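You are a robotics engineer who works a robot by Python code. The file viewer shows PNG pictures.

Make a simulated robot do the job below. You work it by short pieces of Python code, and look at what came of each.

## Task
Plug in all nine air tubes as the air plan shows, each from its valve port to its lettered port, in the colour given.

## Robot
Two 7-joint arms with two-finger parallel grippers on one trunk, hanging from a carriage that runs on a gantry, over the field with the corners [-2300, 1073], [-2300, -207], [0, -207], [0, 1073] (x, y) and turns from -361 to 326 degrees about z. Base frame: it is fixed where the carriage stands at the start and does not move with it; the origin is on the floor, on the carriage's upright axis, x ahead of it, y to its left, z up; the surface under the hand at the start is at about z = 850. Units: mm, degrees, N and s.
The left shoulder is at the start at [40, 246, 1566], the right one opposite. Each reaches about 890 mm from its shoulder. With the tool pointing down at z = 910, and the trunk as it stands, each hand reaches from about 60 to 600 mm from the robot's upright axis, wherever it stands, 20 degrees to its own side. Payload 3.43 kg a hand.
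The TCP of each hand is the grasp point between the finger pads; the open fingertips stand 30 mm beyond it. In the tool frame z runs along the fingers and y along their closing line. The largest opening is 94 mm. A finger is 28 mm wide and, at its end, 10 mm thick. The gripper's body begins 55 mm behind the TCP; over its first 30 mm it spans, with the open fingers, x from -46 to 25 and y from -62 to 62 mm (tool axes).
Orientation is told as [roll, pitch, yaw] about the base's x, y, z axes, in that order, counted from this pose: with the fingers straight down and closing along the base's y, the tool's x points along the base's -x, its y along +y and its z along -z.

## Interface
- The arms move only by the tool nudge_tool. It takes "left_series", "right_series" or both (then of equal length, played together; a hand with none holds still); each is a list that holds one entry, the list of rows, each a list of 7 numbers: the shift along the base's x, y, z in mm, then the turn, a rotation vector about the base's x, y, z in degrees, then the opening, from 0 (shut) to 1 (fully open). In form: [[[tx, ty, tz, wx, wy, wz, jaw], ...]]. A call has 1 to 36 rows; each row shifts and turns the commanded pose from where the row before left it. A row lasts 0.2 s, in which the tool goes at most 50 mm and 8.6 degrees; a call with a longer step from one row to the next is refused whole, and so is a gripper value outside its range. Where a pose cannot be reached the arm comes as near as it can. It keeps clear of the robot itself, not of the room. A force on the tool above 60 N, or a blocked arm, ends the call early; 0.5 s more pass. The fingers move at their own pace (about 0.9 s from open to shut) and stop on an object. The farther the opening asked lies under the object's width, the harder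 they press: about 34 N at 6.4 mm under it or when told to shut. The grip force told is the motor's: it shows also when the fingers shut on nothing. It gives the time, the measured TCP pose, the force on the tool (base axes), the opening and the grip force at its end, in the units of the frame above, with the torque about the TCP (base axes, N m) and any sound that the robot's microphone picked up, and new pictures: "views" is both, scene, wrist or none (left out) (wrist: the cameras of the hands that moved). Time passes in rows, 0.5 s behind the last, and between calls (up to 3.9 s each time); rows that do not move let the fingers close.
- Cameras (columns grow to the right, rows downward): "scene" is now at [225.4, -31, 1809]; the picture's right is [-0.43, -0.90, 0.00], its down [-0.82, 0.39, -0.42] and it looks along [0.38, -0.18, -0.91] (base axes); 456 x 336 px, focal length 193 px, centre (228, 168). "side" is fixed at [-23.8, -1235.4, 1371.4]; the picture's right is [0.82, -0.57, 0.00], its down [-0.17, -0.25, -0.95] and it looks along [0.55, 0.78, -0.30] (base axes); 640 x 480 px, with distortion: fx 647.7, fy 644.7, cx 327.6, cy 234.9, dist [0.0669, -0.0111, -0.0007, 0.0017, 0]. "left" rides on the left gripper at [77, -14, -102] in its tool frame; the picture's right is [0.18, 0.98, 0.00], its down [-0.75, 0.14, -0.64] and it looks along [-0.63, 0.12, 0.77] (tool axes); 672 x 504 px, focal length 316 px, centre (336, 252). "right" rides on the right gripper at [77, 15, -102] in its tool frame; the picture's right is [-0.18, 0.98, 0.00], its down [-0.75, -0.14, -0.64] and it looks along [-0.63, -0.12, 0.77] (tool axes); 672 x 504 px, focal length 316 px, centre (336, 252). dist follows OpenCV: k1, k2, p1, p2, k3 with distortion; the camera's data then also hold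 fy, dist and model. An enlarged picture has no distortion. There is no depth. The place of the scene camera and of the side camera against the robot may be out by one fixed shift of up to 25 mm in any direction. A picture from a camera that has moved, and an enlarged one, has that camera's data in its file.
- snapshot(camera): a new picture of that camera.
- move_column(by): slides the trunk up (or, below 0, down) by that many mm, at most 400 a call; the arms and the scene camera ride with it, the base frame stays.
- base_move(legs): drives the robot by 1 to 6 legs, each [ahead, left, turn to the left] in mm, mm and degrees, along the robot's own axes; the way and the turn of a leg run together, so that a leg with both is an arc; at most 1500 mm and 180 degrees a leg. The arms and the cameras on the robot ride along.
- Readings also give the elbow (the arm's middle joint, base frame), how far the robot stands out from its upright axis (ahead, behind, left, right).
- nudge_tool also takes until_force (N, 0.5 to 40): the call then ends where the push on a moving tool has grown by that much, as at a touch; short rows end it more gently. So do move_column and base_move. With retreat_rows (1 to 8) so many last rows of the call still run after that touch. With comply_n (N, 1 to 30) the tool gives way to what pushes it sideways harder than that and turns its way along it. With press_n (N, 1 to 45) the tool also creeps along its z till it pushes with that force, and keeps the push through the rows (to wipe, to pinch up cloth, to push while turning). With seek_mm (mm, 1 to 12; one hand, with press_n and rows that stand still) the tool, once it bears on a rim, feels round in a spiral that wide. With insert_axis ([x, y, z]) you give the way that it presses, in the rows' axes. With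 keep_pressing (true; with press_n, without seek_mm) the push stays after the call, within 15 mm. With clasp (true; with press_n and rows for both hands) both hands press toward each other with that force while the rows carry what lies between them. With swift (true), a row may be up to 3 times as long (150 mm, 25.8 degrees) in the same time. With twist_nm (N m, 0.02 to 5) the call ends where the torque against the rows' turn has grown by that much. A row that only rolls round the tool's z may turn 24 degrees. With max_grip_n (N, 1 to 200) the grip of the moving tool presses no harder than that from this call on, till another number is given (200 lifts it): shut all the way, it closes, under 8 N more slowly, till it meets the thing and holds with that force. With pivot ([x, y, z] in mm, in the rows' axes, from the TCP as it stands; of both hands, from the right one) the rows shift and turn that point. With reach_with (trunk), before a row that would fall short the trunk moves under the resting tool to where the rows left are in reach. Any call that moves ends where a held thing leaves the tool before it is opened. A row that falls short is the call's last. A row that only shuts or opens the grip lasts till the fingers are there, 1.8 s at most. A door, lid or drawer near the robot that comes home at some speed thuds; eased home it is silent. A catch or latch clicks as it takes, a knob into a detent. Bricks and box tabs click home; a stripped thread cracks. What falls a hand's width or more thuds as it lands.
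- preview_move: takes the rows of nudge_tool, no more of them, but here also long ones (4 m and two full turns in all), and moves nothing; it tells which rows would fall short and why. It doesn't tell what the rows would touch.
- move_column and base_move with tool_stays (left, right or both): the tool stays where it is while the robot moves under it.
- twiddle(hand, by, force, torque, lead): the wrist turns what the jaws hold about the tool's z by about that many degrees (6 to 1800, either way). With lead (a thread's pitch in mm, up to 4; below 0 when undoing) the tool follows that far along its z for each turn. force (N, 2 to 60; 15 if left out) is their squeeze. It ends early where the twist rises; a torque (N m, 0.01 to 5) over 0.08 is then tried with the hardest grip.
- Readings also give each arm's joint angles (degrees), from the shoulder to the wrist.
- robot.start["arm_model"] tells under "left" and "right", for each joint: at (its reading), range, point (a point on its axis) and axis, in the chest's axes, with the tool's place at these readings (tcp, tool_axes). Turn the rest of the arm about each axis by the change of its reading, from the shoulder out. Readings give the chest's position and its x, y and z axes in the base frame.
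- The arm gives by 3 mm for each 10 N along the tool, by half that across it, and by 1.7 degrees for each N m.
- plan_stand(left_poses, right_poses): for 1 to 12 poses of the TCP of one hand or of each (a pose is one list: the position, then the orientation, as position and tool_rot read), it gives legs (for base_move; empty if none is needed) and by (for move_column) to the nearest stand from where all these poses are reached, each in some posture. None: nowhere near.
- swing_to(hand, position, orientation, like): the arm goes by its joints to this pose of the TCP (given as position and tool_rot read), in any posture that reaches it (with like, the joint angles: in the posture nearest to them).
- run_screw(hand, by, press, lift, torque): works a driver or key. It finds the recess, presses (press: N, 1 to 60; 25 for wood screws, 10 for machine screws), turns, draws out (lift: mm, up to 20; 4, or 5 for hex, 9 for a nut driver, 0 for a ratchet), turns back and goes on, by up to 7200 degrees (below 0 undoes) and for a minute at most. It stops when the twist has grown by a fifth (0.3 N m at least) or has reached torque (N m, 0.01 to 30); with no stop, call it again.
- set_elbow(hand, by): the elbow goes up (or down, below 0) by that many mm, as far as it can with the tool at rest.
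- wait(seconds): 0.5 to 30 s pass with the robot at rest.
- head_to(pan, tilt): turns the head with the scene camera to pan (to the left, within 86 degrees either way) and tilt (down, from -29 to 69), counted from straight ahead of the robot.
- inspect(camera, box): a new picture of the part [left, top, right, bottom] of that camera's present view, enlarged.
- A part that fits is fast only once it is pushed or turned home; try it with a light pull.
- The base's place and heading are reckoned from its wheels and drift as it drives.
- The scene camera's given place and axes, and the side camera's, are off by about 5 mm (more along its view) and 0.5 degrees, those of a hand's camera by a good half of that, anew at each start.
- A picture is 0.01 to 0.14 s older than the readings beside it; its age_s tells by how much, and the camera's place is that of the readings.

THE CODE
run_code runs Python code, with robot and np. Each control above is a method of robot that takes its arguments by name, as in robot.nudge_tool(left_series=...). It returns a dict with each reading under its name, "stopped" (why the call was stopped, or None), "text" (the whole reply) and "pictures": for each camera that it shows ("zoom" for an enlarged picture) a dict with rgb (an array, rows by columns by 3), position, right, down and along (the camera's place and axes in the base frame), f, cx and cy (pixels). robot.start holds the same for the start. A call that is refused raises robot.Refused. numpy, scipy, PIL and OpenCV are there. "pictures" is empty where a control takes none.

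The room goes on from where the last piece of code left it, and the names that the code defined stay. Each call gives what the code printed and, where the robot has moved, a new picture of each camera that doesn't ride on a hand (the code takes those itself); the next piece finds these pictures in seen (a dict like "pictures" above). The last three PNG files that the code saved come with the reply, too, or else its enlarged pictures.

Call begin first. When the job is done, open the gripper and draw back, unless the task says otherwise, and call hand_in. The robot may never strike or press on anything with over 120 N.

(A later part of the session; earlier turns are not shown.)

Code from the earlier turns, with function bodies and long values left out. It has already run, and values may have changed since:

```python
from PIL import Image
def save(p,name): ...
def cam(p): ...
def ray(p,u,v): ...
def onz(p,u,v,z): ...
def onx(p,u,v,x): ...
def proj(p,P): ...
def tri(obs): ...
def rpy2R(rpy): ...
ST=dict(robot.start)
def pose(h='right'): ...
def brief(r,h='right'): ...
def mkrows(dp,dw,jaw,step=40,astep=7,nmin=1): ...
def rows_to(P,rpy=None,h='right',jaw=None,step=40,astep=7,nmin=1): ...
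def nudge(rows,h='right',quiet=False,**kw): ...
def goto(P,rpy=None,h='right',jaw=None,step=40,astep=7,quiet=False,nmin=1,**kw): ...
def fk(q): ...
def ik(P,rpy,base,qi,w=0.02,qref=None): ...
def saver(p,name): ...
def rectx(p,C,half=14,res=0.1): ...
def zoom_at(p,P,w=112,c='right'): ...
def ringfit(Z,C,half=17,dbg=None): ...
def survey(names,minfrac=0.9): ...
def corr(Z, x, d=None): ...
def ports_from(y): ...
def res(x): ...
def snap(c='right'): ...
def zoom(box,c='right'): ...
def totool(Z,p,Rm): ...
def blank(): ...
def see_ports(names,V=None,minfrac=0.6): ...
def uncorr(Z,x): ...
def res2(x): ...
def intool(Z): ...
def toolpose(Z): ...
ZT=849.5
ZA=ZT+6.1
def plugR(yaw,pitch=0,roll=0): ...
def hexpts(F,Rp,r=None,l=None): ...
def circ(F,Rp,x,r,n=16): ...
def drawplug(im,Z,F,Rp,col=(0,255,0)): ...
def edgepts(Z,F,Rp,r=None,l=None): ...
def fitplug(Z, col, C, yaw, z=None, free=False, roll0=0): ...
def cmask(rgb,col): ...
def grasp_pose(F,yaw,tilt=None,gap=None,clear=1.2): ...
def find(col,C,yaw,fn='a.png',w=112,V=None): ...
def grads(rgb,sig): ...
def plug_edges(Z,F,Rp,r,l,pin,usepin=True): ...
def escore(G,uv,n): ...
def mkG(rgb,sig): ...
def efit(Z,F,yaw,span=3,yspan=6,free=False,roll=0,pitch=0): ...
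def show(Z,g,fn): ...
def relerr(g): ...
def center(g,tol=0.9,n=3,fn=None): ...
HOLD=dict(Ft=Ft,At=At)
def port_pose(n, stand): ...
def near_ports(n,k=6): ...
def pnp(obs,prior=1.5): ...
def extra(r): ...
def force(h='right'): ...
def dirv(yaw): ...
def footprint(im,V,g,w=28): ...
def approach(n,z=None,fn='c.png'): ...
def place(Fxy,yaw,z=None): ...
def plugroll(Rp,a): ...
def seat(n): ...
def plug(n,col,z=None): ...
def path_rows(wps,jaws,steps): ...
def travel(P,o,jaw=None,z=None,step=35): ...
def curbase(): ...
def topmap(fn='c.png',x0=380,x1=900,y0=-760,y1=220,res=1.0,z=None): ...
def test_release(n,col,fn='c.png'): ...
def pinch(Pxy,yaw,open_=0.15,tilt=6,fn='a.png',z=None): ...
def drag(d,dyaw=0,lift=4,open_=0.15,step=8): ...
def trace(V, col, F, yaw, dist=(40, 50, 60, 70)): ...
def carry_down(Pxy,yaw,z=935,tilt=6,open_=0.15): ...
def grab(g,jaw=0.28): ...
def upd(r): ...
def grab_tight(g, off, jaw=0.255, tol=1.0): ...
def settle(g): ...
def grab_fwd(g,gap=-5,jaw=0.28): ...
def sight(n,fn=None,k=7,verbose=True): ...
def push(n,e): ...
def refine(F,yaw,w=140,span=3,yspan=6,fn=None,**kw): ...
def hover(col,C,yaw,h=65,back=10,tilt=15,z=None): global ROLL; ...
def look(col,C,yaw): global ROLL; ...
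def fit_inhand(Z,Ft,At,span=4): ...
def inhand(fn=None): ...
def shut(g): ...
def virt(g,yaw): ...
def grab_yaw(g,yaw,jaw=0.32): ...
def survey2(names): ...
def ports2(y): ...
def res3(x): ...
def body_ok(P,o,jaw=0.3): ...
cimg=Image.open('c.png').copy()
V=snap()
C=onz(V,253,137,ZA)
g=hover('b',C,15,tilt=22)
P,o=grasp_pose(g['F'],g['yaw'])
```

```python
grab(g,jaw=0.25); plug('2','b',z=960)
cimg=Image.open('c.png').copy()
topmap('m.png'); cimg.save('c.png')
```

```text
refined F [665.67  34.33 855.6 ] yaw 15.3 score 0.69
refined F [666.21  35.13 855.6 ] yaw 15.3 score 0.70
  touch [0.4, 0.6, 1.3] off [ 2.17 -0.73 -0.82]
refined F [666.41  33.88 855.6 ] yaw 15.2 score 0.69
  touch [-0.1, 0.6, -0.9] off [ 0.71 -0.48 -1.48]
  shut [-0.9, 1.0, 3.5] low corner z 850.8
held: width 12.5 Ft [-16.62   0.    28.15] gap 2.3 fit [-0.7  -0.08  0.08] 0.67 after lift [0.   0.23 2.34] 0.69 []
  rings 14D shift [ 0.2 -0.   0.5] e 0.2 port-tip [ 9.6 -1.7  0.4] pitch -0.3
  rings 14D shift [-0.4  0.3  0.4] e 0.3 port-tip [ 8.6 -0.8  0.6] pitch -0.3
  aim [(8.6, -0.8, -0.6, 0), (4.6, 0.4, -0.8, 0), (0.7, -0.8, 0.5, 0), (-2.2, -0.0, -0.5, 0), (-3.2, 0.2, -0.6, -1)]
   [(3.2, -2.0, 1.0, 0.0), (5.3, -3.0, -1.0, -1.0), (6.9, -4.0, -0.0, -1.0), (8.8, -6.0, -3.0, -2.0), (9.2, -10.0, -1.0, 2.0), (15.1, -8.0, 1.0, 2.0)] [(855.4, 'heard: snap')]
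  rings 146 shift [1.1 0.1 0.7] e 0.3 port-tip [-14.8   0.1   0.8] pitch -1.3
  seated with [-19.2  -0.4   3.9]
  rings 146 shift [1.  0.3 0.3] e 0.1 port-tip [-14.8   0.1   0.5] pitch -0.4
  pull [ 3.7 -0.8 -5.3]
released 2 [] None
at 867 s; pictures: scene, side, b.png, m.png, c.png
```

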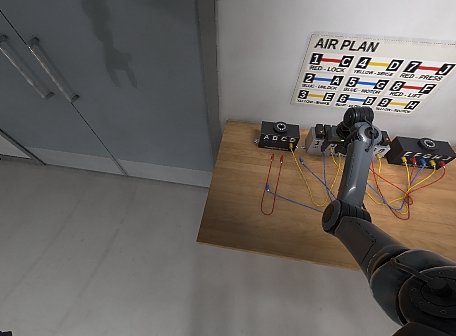

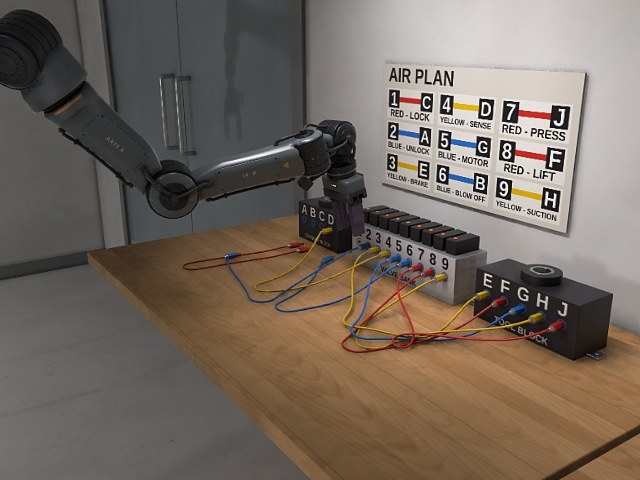

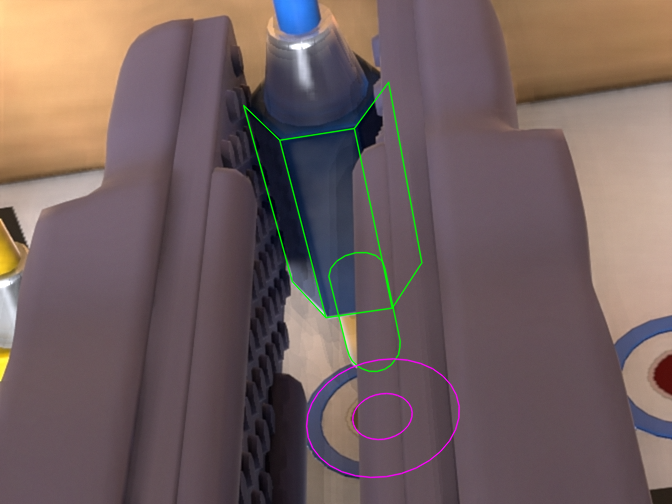

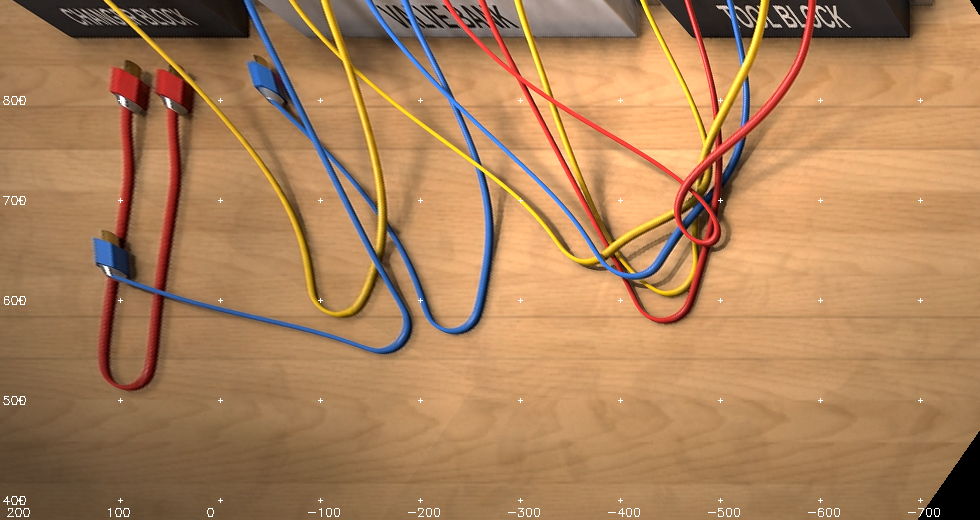

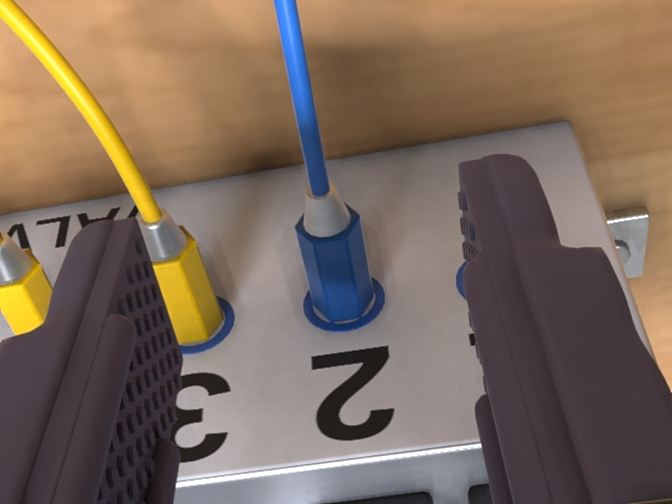

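```python
travel([615,60,950],[0,-15,70],jaw=0.5,z=975)
V=snap(); save(V,'a.png'); save(zoom_at(V,[630,95,ZA],224),'b.png'); print(ST['right_joint angles'],ST['right_elbow'])
```

```text
[12.2, -7.5, 49.3, 112.3, 0.0, -109.2, -69.5] [255.3, 37.7, 1012.8]
at 871 s; pictures: scene, side, a.png, b.png
```

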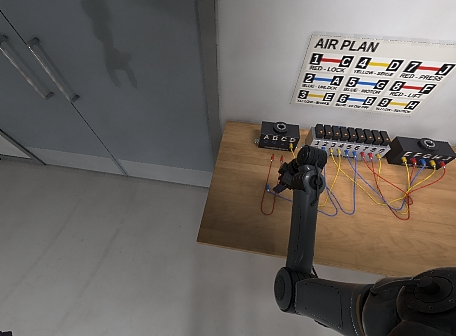

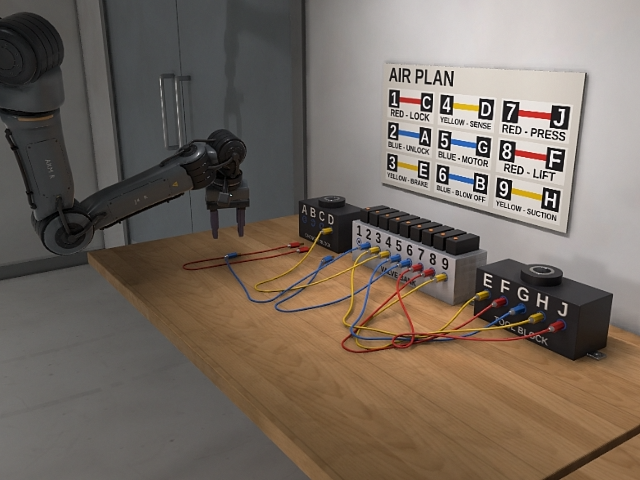

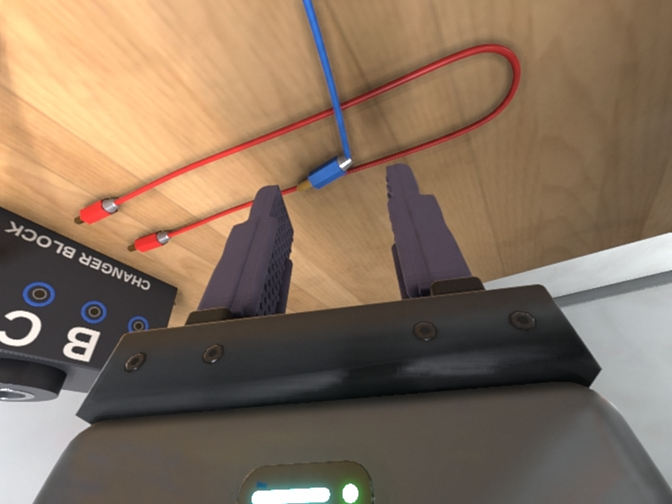

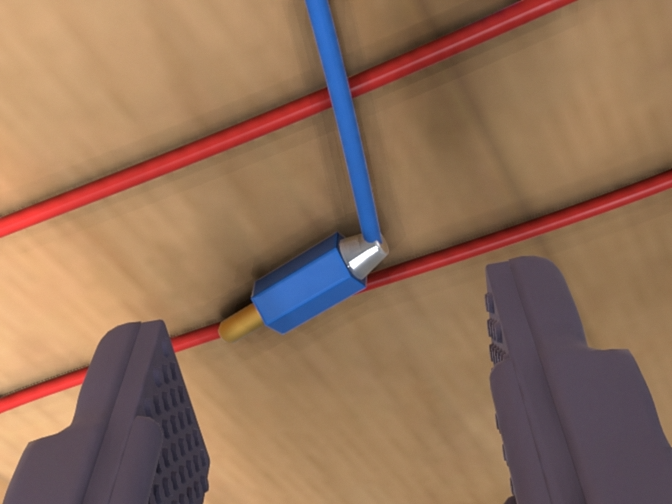

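```python
print('red crossing',onz(V,338,108,852),'cone',onz(V,347,157,856))
a=onz(V,326,65,854); b=onz(V,318,35,853.5); c=onz(V,333,90,855); print(a,b,c); d=c-b; ya=np.degrees(np.arctan2(d[1],d[0])); print(ya)
P=np.array([a[0],a[1],881]); print(robot.preview_move(right_series=[path_rows([(P+[0,0,20],[0,-6,ya]),(P,[0,-6,ya])],[.2]*2,[12]*2)])['text'])
pinch(a[:2],ya,open_=0.18)
```

```text
red crossing [610.38  64.28 852.  ] cone [621.43  95.23 856.  ]
[603.44  39.38 854.  ] [599.65  25.82 853.5 ] [606.76  52.11 855.  ]
74.857289516275
every row is in reach
pinch at [602.5, 35.9, 880.0] want [602.62  36.36 881.3 ] True
width 3.1 34.2
at 877 s; pictures: scene, side, a.png
```

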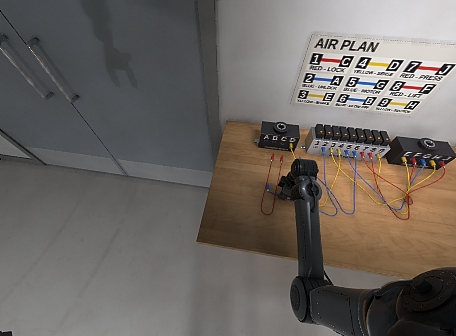

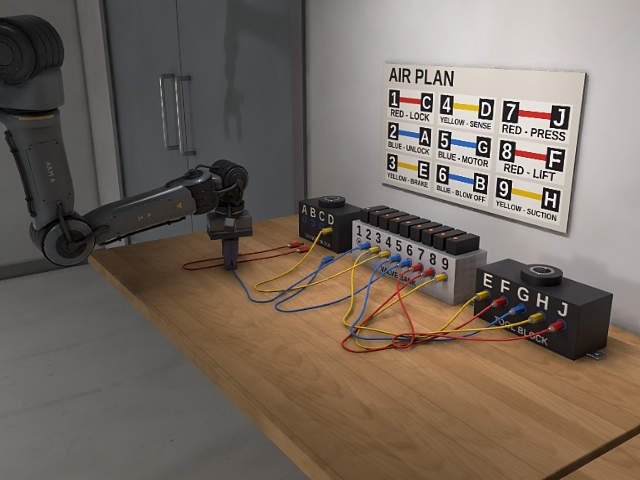

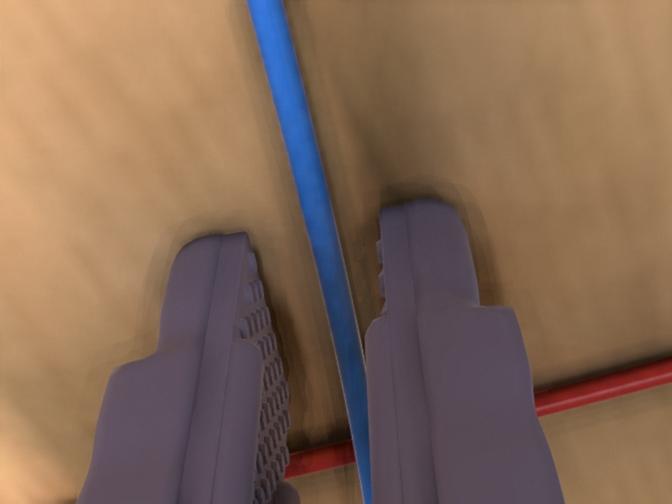

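```python
p,_=pose()
rows=path_rows([([p[0]+15,p[1],940],[0,-8,72]),([690,160,940],[0,-8,65]),([692,162,895],[0,-6,65])],[0]*3,[10,15,8])
t=robot.preview_move(right_series=[rows])['text']; print(t); assert 'every row' in t
r=nudge(rows,until_force=6)
r=goto([692,162,883],[0,-6,65],step=4,until_force=4)
nudge([[0,0,0,0,0,0,0.18]],quiet=True); nudge([[0,0,10,0,0,0,0.18]]*2+[[0,0,20,0,0,0,0.18]]*2,quiet=True)
g=hover('r',[805,42],-3,tilt=15)
topmap(y1=320,y0=-660)
```

```text
every row is in reach
t 887.7 pos [691.2, 162.6, 896.3] rot [0.0, -6.1, 65.1] F [0.0, 0.1, 0.9] w 3.1 gf 33.8 elb [341.9, 27.7, 1038.9] stopped None
t 889.0 pos [691.7, 162.1, 883.6] rot [0.0, -6.1, 65.2] F [0.6, 0.3, 0.1] w 3.1 gf 34.5 elb [341.9, 27.7, 1038.9] stopped None
plug F [820.11  39.42 855.6 ] yaw -5.1 roll 1.9 err 0.30 area 268
refined F [819.94  39.64 855.6 ] yaw -4.8 score 0.67
roll 0
at 895 s; pictures: scene, side, a.png, b.png, c.png
```

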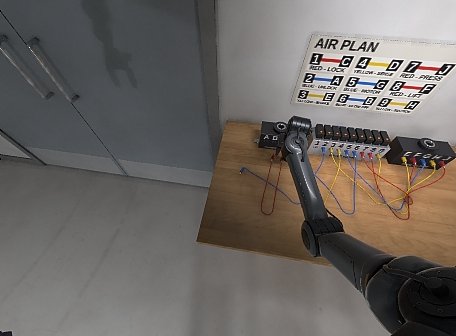

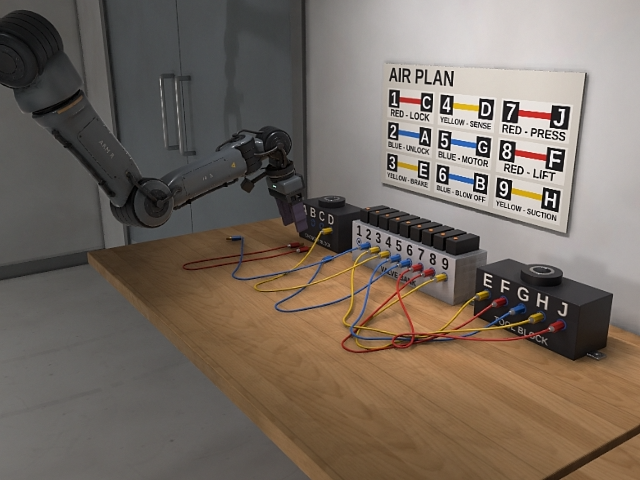

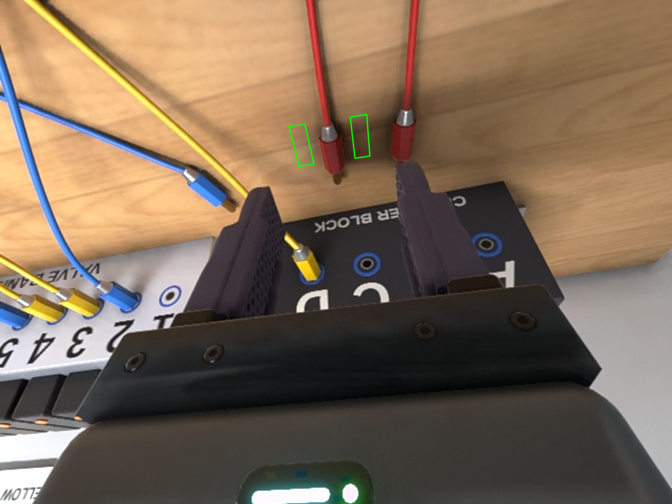

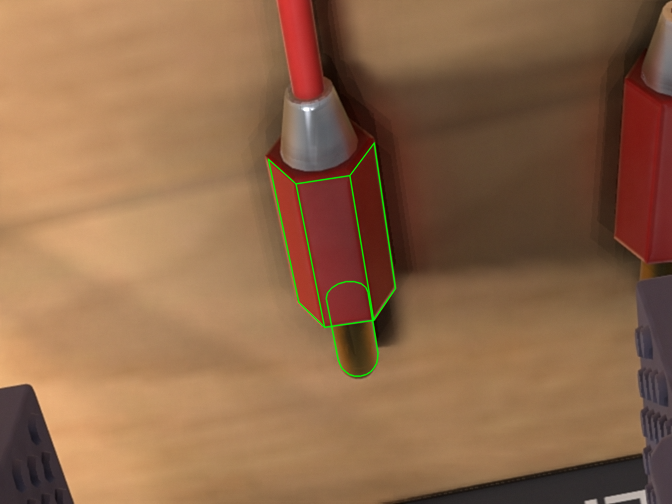

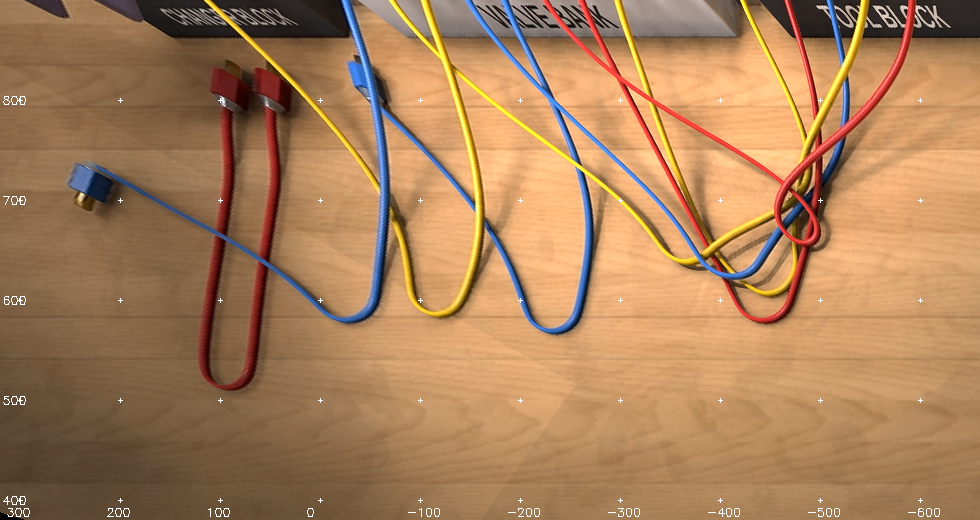

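```python
grab(g,jaw=0.26); plug('1','r',z=965)
cimg=Image.open('c.png').copy()
topmap('m.png',y1=320,y0=-660); cimg.save('c.png')
```

```text
refined F [820.66  39.58 855.6 ] yaw -4.0 score 0.68
refined F [819.15  39.11 855.6 ] yaw -4.3 score 0.72
  touch [-0.9, -0.5, 0.4] off [0.24 0.09 0.12]
  shut [-2.1, 2.0, 6.3] low corner z 849.5
held: width 12.3 Ft [-17.79   0.    28.12] gap 3.6 fit [-0.17 -0.42 -1.01] 0.64 after lift [0.09 0.32 0.74] 0.72 []
  rings 34D shift [ 0.7 -0.7  0.2] e 0.6 port-tip [9.6 0.2 2.2] pitch 0.2
  aim [(9.6, 0.2, 1.1, 0), (5.5, -0.4, 1.0, 0), (1.1, -0.1, -0.4, 0), (-0.4, 0.7, 0.2, 0), (-2.4, -0.0, -1.0, 0), (-4.2, -0.0, -0.9, -3)]
   [(7.9, -5.0, -1.0, 2.0), (8.2, -5.0, -3.0, 0.0), (9.7, -8.0, -2.0, 3.0), (10.9, -12.0, -0.0, 4.0), (12.9, -9.0, -3.0, 1.0), (14.5, -11.0, 0.0, 1.0)] [(920.1, 'heard: snap')]
  rings 34D shift [ 0.1 -0.5  0.3] e 0.7 port-tip [-14.4   0.1   0.5] pitch -1.0
  seated with [-16.3  -0.6   3.4]
  rings 34D shift [0.3 0.2 1.2] e 0.7 port-tip [-14.4   0.1   0.3] pitch -0.0
  pull [ 5.3 -1.7 -7.2]
released 1 [] None
at 928 s; pictures: scene, side, b.png, m.png, c.png
```

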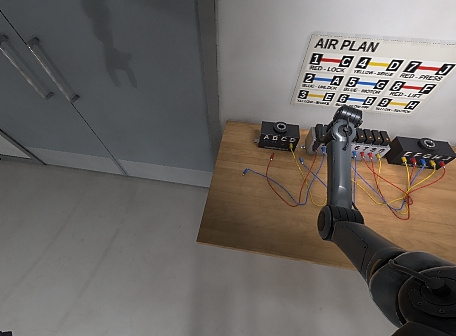

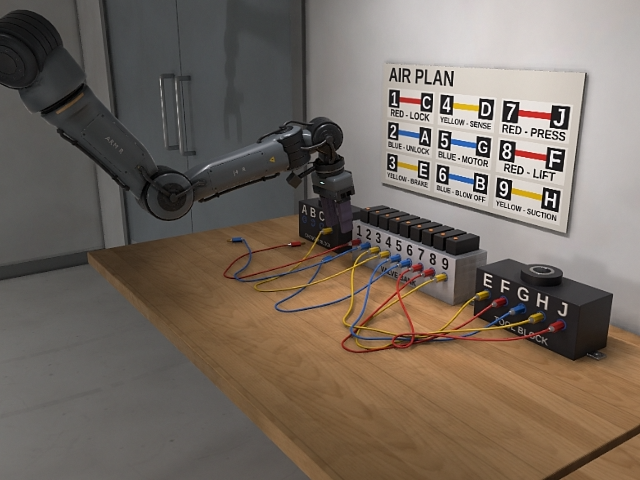

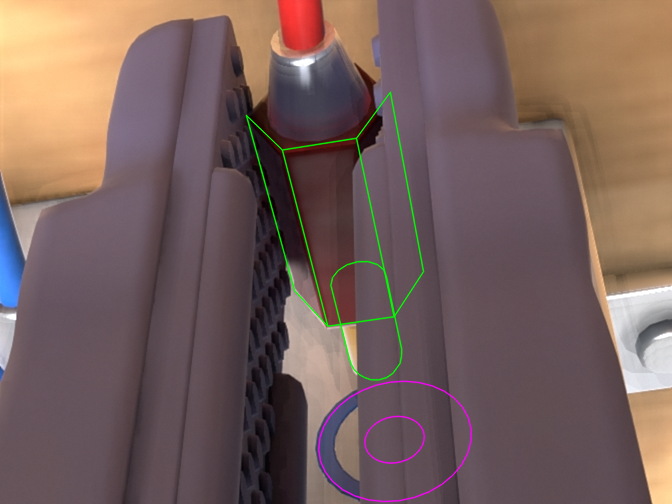

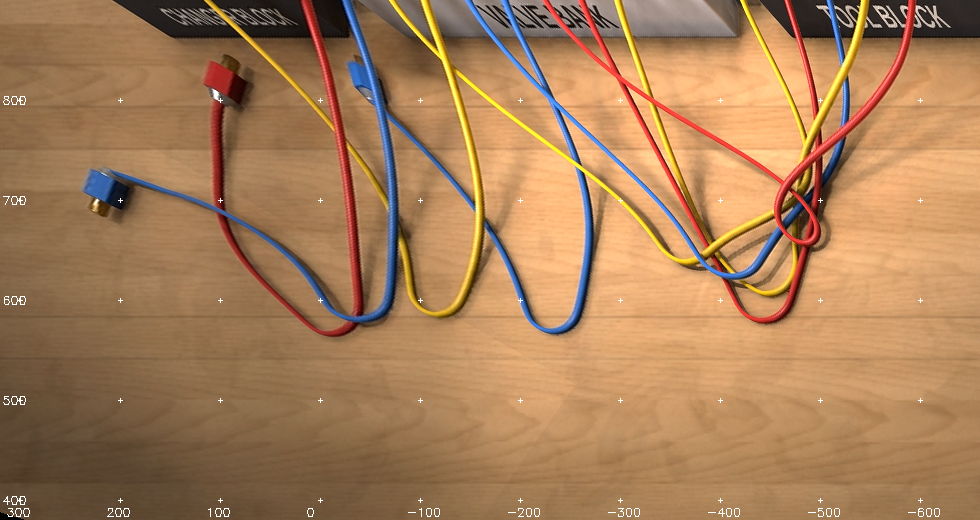

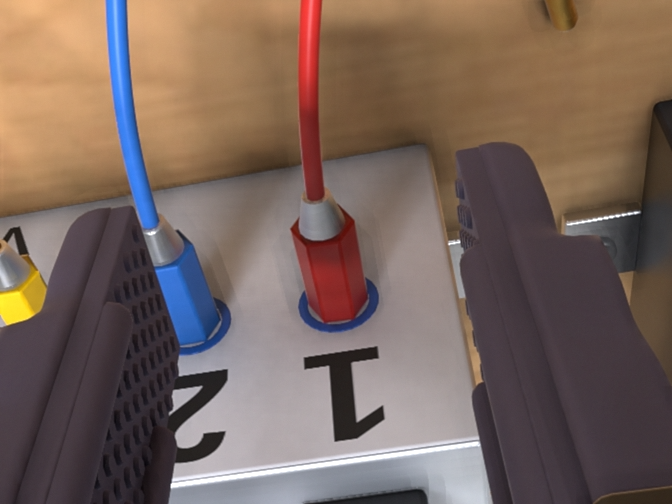

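```python
g=hover('r',[820,92],-10,tilt=15)
```

```text
plug F [824.99  83.84 855.6 ] yaw -16.9 roll 6.9 err 0.35 area 291
refined F [824.78  84.24 855.6 ] yaw -16.6 score 0.69
roll 0
at 930 s; pictures: scene, side, a.png, b.png
```

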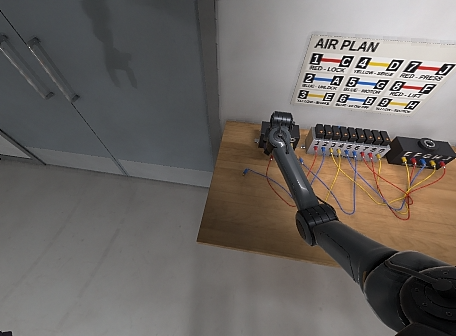

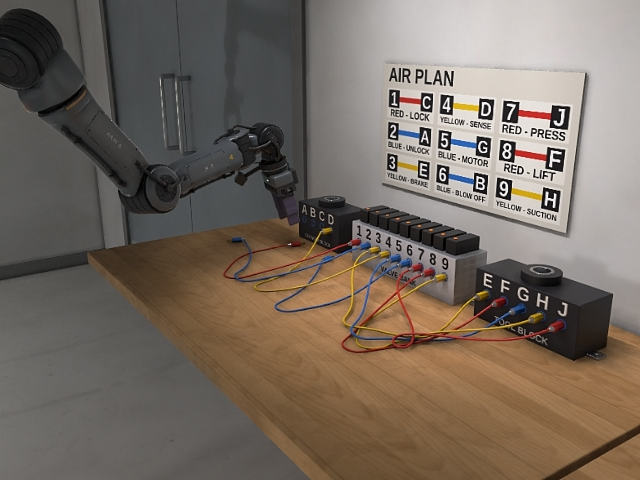

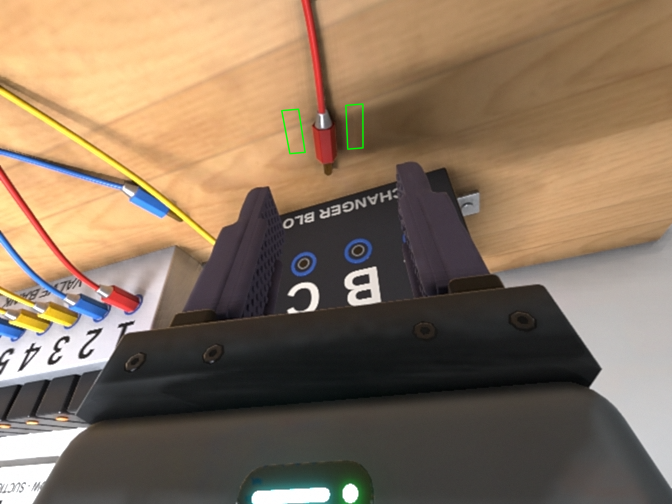

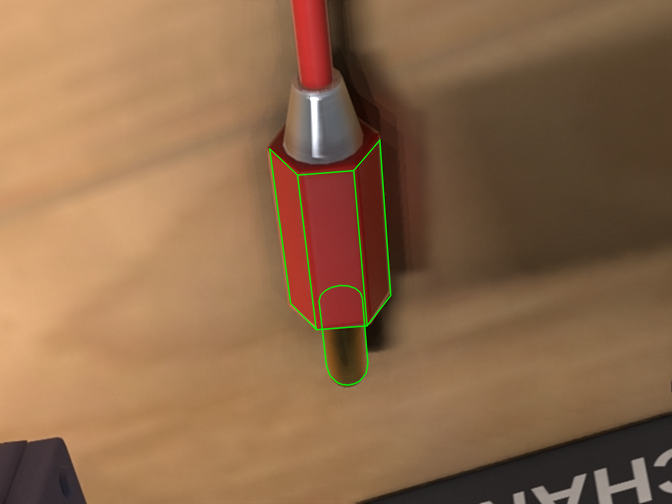

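```python
grab(g); plug('C','r',z=930)
cimg=Image.open('c.png').copy()
g=hover('b',[818,-46],18,tilt=15); cimg.save('c.png')
```

```text
refined F [825.12  84.26 855.6 ] yaw -16.5 score 0.72
refined F [824.98  85.56 855.6 ] yaw -16.5 score 0.70
  touch [0.1, -0.5, 0.8] off [ 2.38  0.09 -1.18]
refined F [825.48  84.07 855.6 ] yaw -16.4 score 0.70
  touch [-0.7, -0.5, 0.0] off [-0.35 -0.26 -1.54]
  shut [-0.7, -0.6, -0.5] low corner z 850.8
held: width 12.5 Ft [-14.51   0.    28.  ] gap 0.4 fit [-2.26  0.38 -3.68] 0.66 after lift [ 0.46  0.44 -1.29] 0.65 []
Traceback (most recent call last):
  File "code99", line 2, in <module>
    grab(g); plug('C','r',z=930)
    ~~~~^^^
  File "code50", line 7, in grab
    return _grab(g,jaw)
  File "code36", line 23, in grab
    return shut(g)
  File "code65", line 51, in shut
    if abs(r['right_grip_width']-(11 if ROLL else 12.5))>0.8 or gap<0.5 or abs(x2[0])>1.8: raise RuntimeError('odd grasp')
                                                                                           ^^^^^^^^^^^^^^^^^^^^^^^^^^^^^^^
RuntimeError: odd grasp
at 940 s; pictures: scene, side, a.png
```

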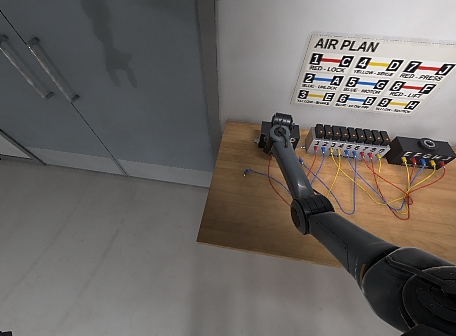

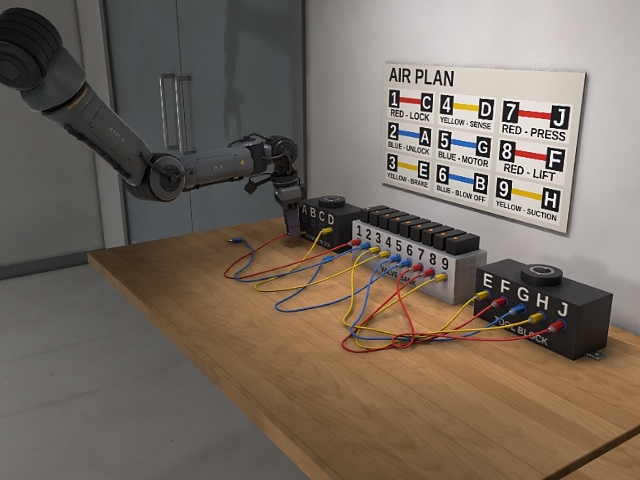

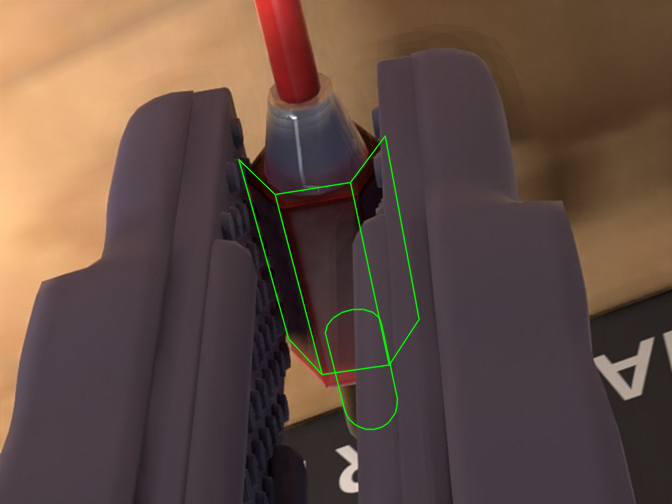

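```python
HOLD['Ft']=HOLD['Ft']+1.6*HOLD['At']
plug('C','r',z=930)
cimg=Image.open('c.png').copy()
g=hover('b',[818,-46],18,tilt=15); cimg.save('c.png')
```

```text
rings BA1 shift [ 0.2 -0.9  1.2] e 0.6 port-tip [ 9.2 -1.2  0.9] pitch -0.2
  aim [(9.2, -1.2, -0.2, 0), (5.0, -0.1, 0.2, -1), (1.0, 1.2, -0.3, -1), (-1.1, -0.2, 0.2, 0), (-1.7, -0.3, 0.7, 0), (-3.7, -0.1, -0.1, -2)]
   [(3.4, -3.0, -1.0, 1.0), (6.6, -3.0, -0.0, -1.0), (7.5, -7.0, 0.0, 2.0), (9.4, -9.0, -1.0, 2.0), (10.2, -11.0, -2.0, 3.0), (12.3, -10.0, -1.0, 1.0)] [(955.7, 'heard: snap')]
  rings BA1 shift [-0.1 -0.8  1.4] e 0.4 port-tip [-14.5   0.    1.2] pitch -1.3
  seated with [-17.4  -0.8   2.2]
  rings BA1 shift [ 0.6 -0.5  1.5] e 0.1 port-tip [-14.5   0.    0.9] pitch -0.2
  pull [ 4.2  0.  -5.2]
released C [] None
plug F [824.63 -48.65 855.6 ] yaw 16.0 roll -18.5 err 0.34 area 297
refined F [824.42 -48.74 855.6 ] yaw 16.3 score 0.69
roll 0
at 968 s; pictures: scene, side, a.png, b.png, c.png
```

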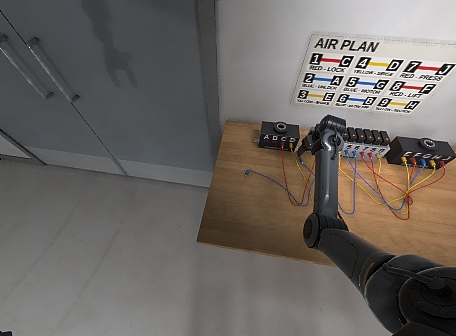

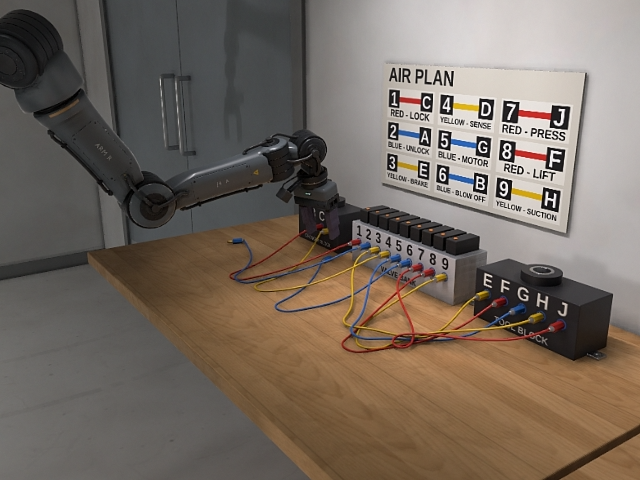

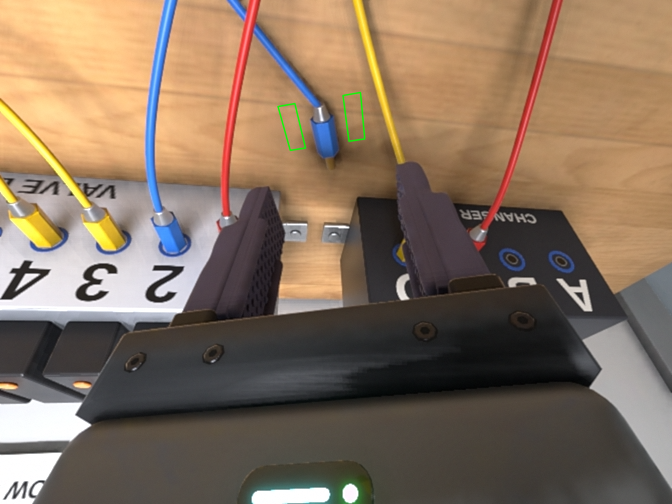

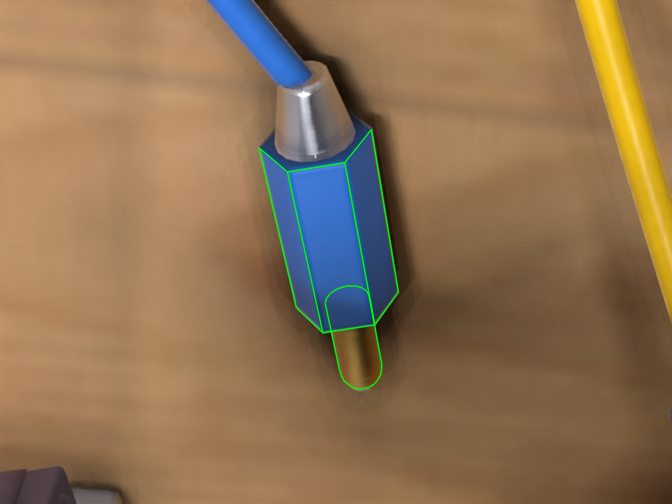

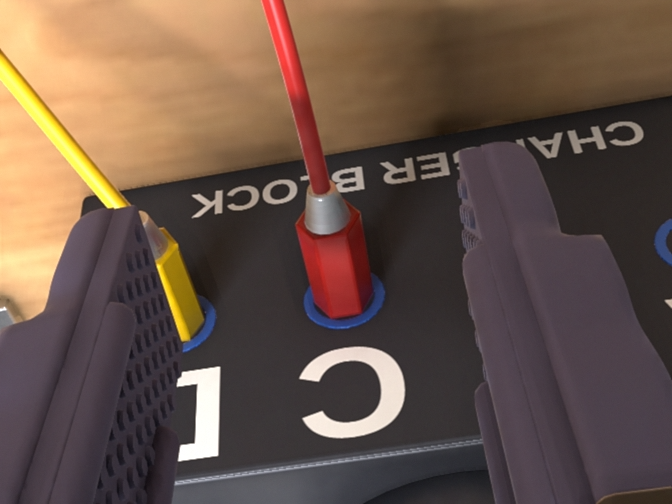

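```python
try: grab(g,jaw=0.26)
except RuntimeError as ex: print('!!',ex); raise
plug('B','b',z=965)
cimg=Image.open('c.png').copy()
topmap('m.png',y1=320,y0=-660); cimg.save('c.png')
```

```text
refined F [824.97 -49.35 855.6 ] yaw 16.2 score 0.72
refined F [827.23 -48.34 855.6 ] yaw 16.4 score 0.72
  touch [0.3, 0.7, 0.6] off [-0.53 -1.23 -0.78]
  shut [-0.9, 1.7, 2.3] low corner z 850.3
held: width 12.6 Ft [-17.1    0.    28.43] gap 2.8 fit [ 0.27 -0.06 -0.1 ] 0.68 after lift [-0.07  0.38 -0.12] 0.66 []
  rings AD1 shift [-0.8 -0.8  0.1] e 0.2 port-tip [ 9.1 -2.8  1.2] pitch -0.0
  rings AD1 shift [ 0.7 -0.2  1.3] e 0.2 port-tip [8.5 0.  0.3] pitch 0.0
  aim [(8.5, 0.0, -0.8, 0), (5.0, 0.1, -0.5, 0), (1.1, 1.1, -1.6, 0), (1.4, -0.4, 0.5, -1), (-1.6, -0.3, -0.9, -1), (-2.1, -0.3, 0.6, -1), (-2.9, 0.2, 1.1, -4), (-3.1, 0.2, 1.2, -3)]
   [(2.9, -3.0, -2.0, 2.0), (4.7, -6.0, -1.0, 0.0), (5.9, -8.0, -1.0, 5.0), (6.4, -11.0, -2.0, 2.0), (8.4, -9.0, -1.0, -0.0), (11.7, -11.0, -1.0, 1.0)] [(995.2, 'heard: snap')]
  rings AD shift [ 1.5 -0.7  0.7] e 0.1 port-tip [-15.2   0.1   1.5] pitch -1.2
  seated with [-16.2  -4.1   2.7]
  rings AD shift [ 0.5 -1.   1.5] e 0.2 port-tip [-15.    0.1   1.2] pitch -0.1
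  pull [ 4.7  1.7 -4.7]
released B [] None
at 1005 s; pictures: scene, side, b.png, m.png, c.png
```

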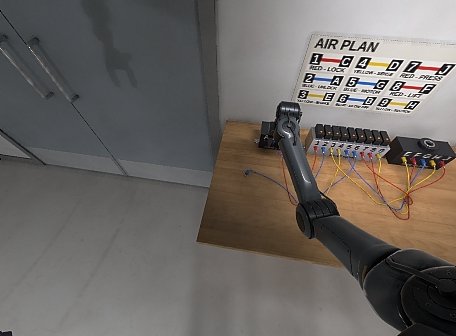

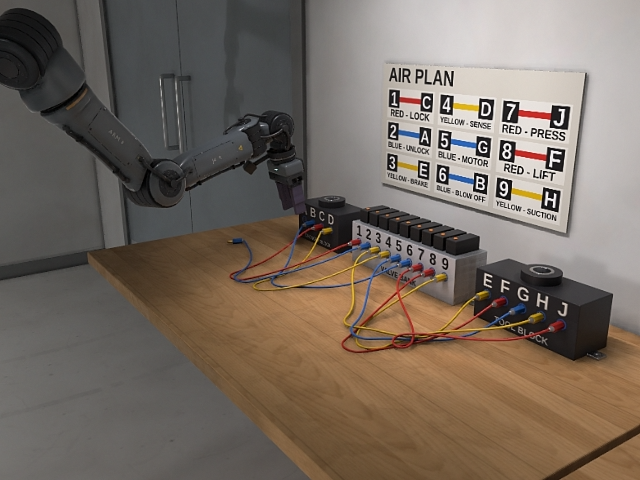

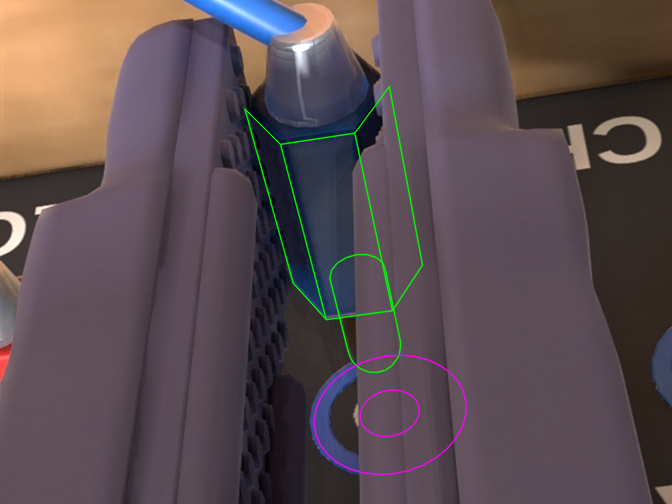

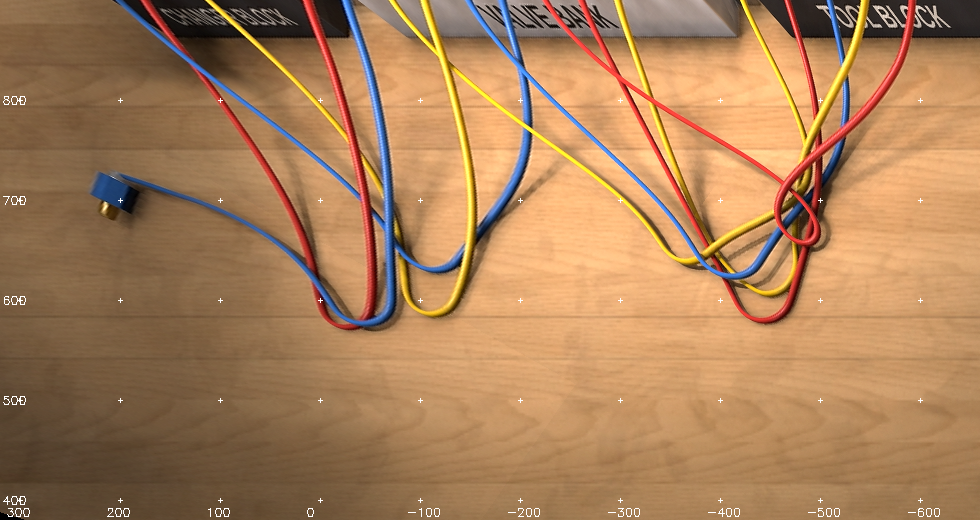

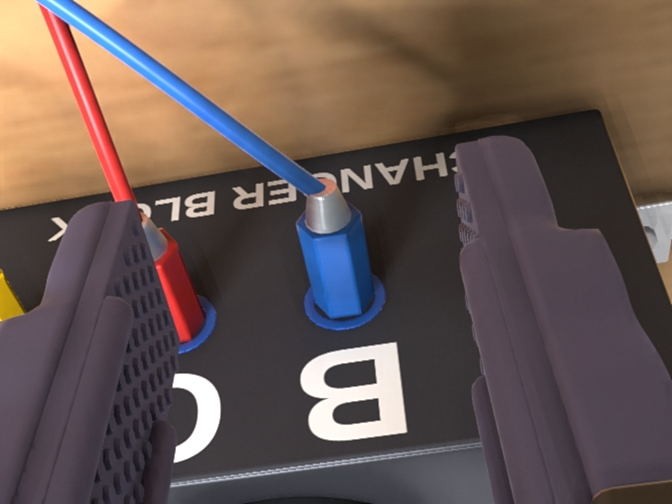

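```python
travel([690,208,950],[0,-15,-10],jaw=0.6,z=975)
g=look('b',np.array([710,207,ZA]),168); print(ST['right_joint angles'],ST['right_elbow'])
```

```text
plug F [694.87 200.85 855.6 ] yaw 159.9 roll 18.6 err 0.76 area 312
refined F [692.92 201.87 855.6 ] yaw 158.0 score 0.54
refined F [692.51 202.97 856.5 ] yaw 162.3 score 0.43
roll 0
[19.9, 18.2, -1.0, 86.4, 32.7, -99.1, 23.1] [382.2, -8.0, 1049.7]
at 1007 s; pictures: scene, side, a.png, b.png
```

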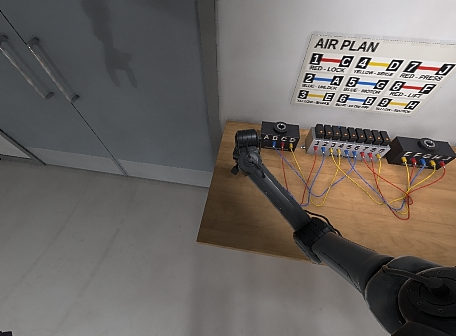

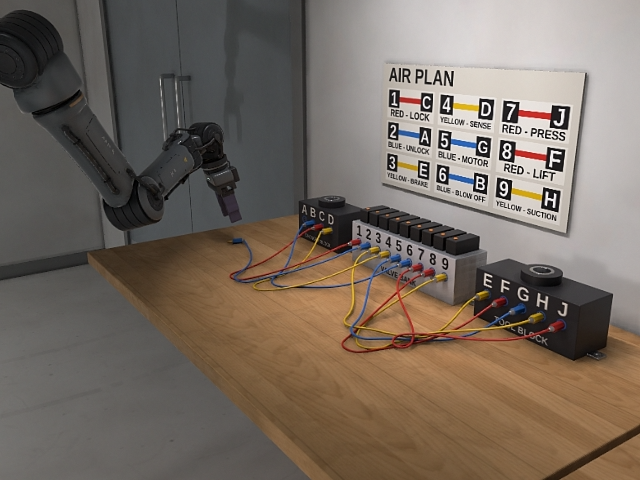

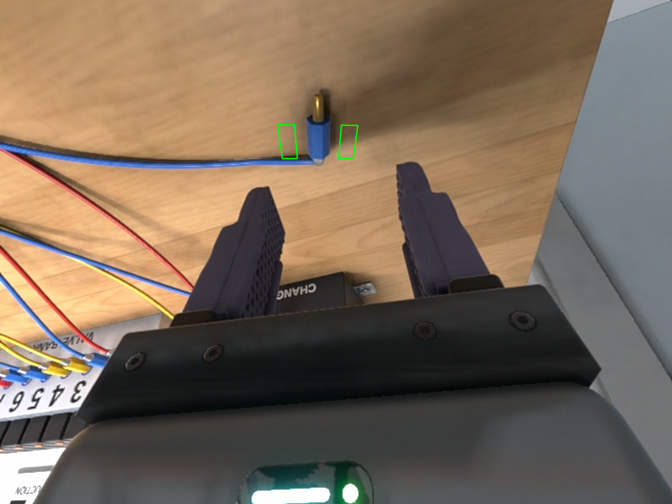

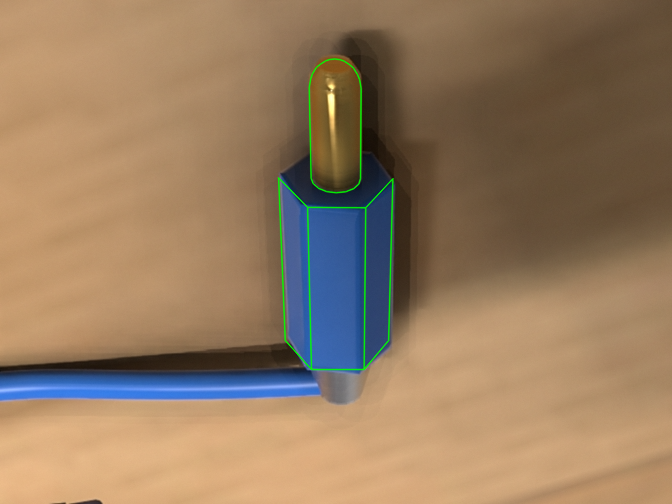

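```python
ya=g['yaw']-180; Cc=g['C']-dirv(ya)*2; t=np.radians(6)
P=np.array([Cc[0],Cc[1],ZT+0.5+30*np.cos(t)+14*np.sin(t)])-dirv(ya)*30*np.sin(t); o=[0,-6,ya]; jw=0.28
P2=np.array([735,195,P[2]+10]); o2=[0,-6,ya-100]
print(robot.preview_move(right_series=[path_rows([(P+[0,0,20],o),(P,o),(P+[0,0,10],o),((P+P2)/2+[0,0,5],[0,-6,ya-50]),(P2,o2)],[jw]*5,[20]*5)])['text'])
r=nudge(path_rows([(P+[0,0,20],o)],[jw],[10])+[[0,0,0,0,0,0,jw]]*2,until_force=5)
d=P-pose()[0]; r=nudge(mkrows(d+[0,0,4],[0,0,0],jw,4)+[[0,0,-1,0,0,0,jw]]*9,until_force=3)
save(zoom([238,110,438,260]),'c.png')
r=nudge([[0,0,0,0,0,0,0]]); assert 10<r['right_grip_width']<14
r=nudge(path_rows([(P+[0,0,10],o),((P+P2)/2+[0,0,5],[0,-6,ya-50]),(P2,o2)],[0]*3,[5,8,8]),until_force=6)
r=goto(P2-[0,0,9.5],o2,step=3,until_force=4)
nudge([[0,0,0,0,0,0,0.26]],quiet=True); nudge([[0,0,10,0,0,0,0.26]]*2+[[0,0,25,0,0,0,0.26]]*2,quiet=True)
nudge(path_rows([([735,195,955],[0,-10,ya-40]),([730,195,955],[0,-12,10])],[.5,.5],[20,20]),quiet=True)
g=hover('b',[733,192],58,tilt=15,z=950)
```

```text
every row is in reach
t 1009.6 pos [700.2, 198.5, 902.3] rot [-0.2, -5.6, -22.3] F [-0.2, -0.5, 0.2] w 26.4 gf 0.0 elb [381.9, 23.3, 1059.2] stopped None
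t 1012.5 pos [699.2, 199.0, 881.6] rot [-0.2, -5.6, -22.3] F [-0.4, 0.2, 0.5] w 26.4 gf 0.0 elb [377.2, 32.9, 1058.0] stopped stopped in row 12 (right hand): the force on the tool changed by as much as was asked; the commanded pose now lies on the row's line, as far along as the tool got
t 1013.4 pos [699.3, 199.0, 881.6] rot [-0.2, -5.6, -22.3] F [0.2, -0.8, 0.7] w 12.2 gf 33.8 elb [377.2, 32.9, 1058.0] stopped None
t 1017.9 pos [735.4, 195.9, 891.7] rot [0.2, -6.4, -121.7] F [0.0, -0.6, -0.8] w 12.2 gf 34.0 elb [445.5, 106.7, 1147.7] stopped None
t 1019.5 pos [732.9, 196.0, 881.4] rot [0.2, -5.7, -122.3] F [0.0, 0.0, 0.5] w 12.2 gf 34.0 elb [441.2, 104.4, 1142.6] stopped stopped in row 4 (right hand): the force on the tool changed by as much as was asked; the commanded pose now lies on the row's line, as far along as the tool got
plug F [736.33 200.87 855.6 ] yaw 59.9 roll 5.7 err 0.29 area 286
refined F [736.21 200.75 855.6 ] yaw 60.1 score 0.66
roll 0
at 1029 s; pictures: scene, side, c.png, a.png, b.png
```

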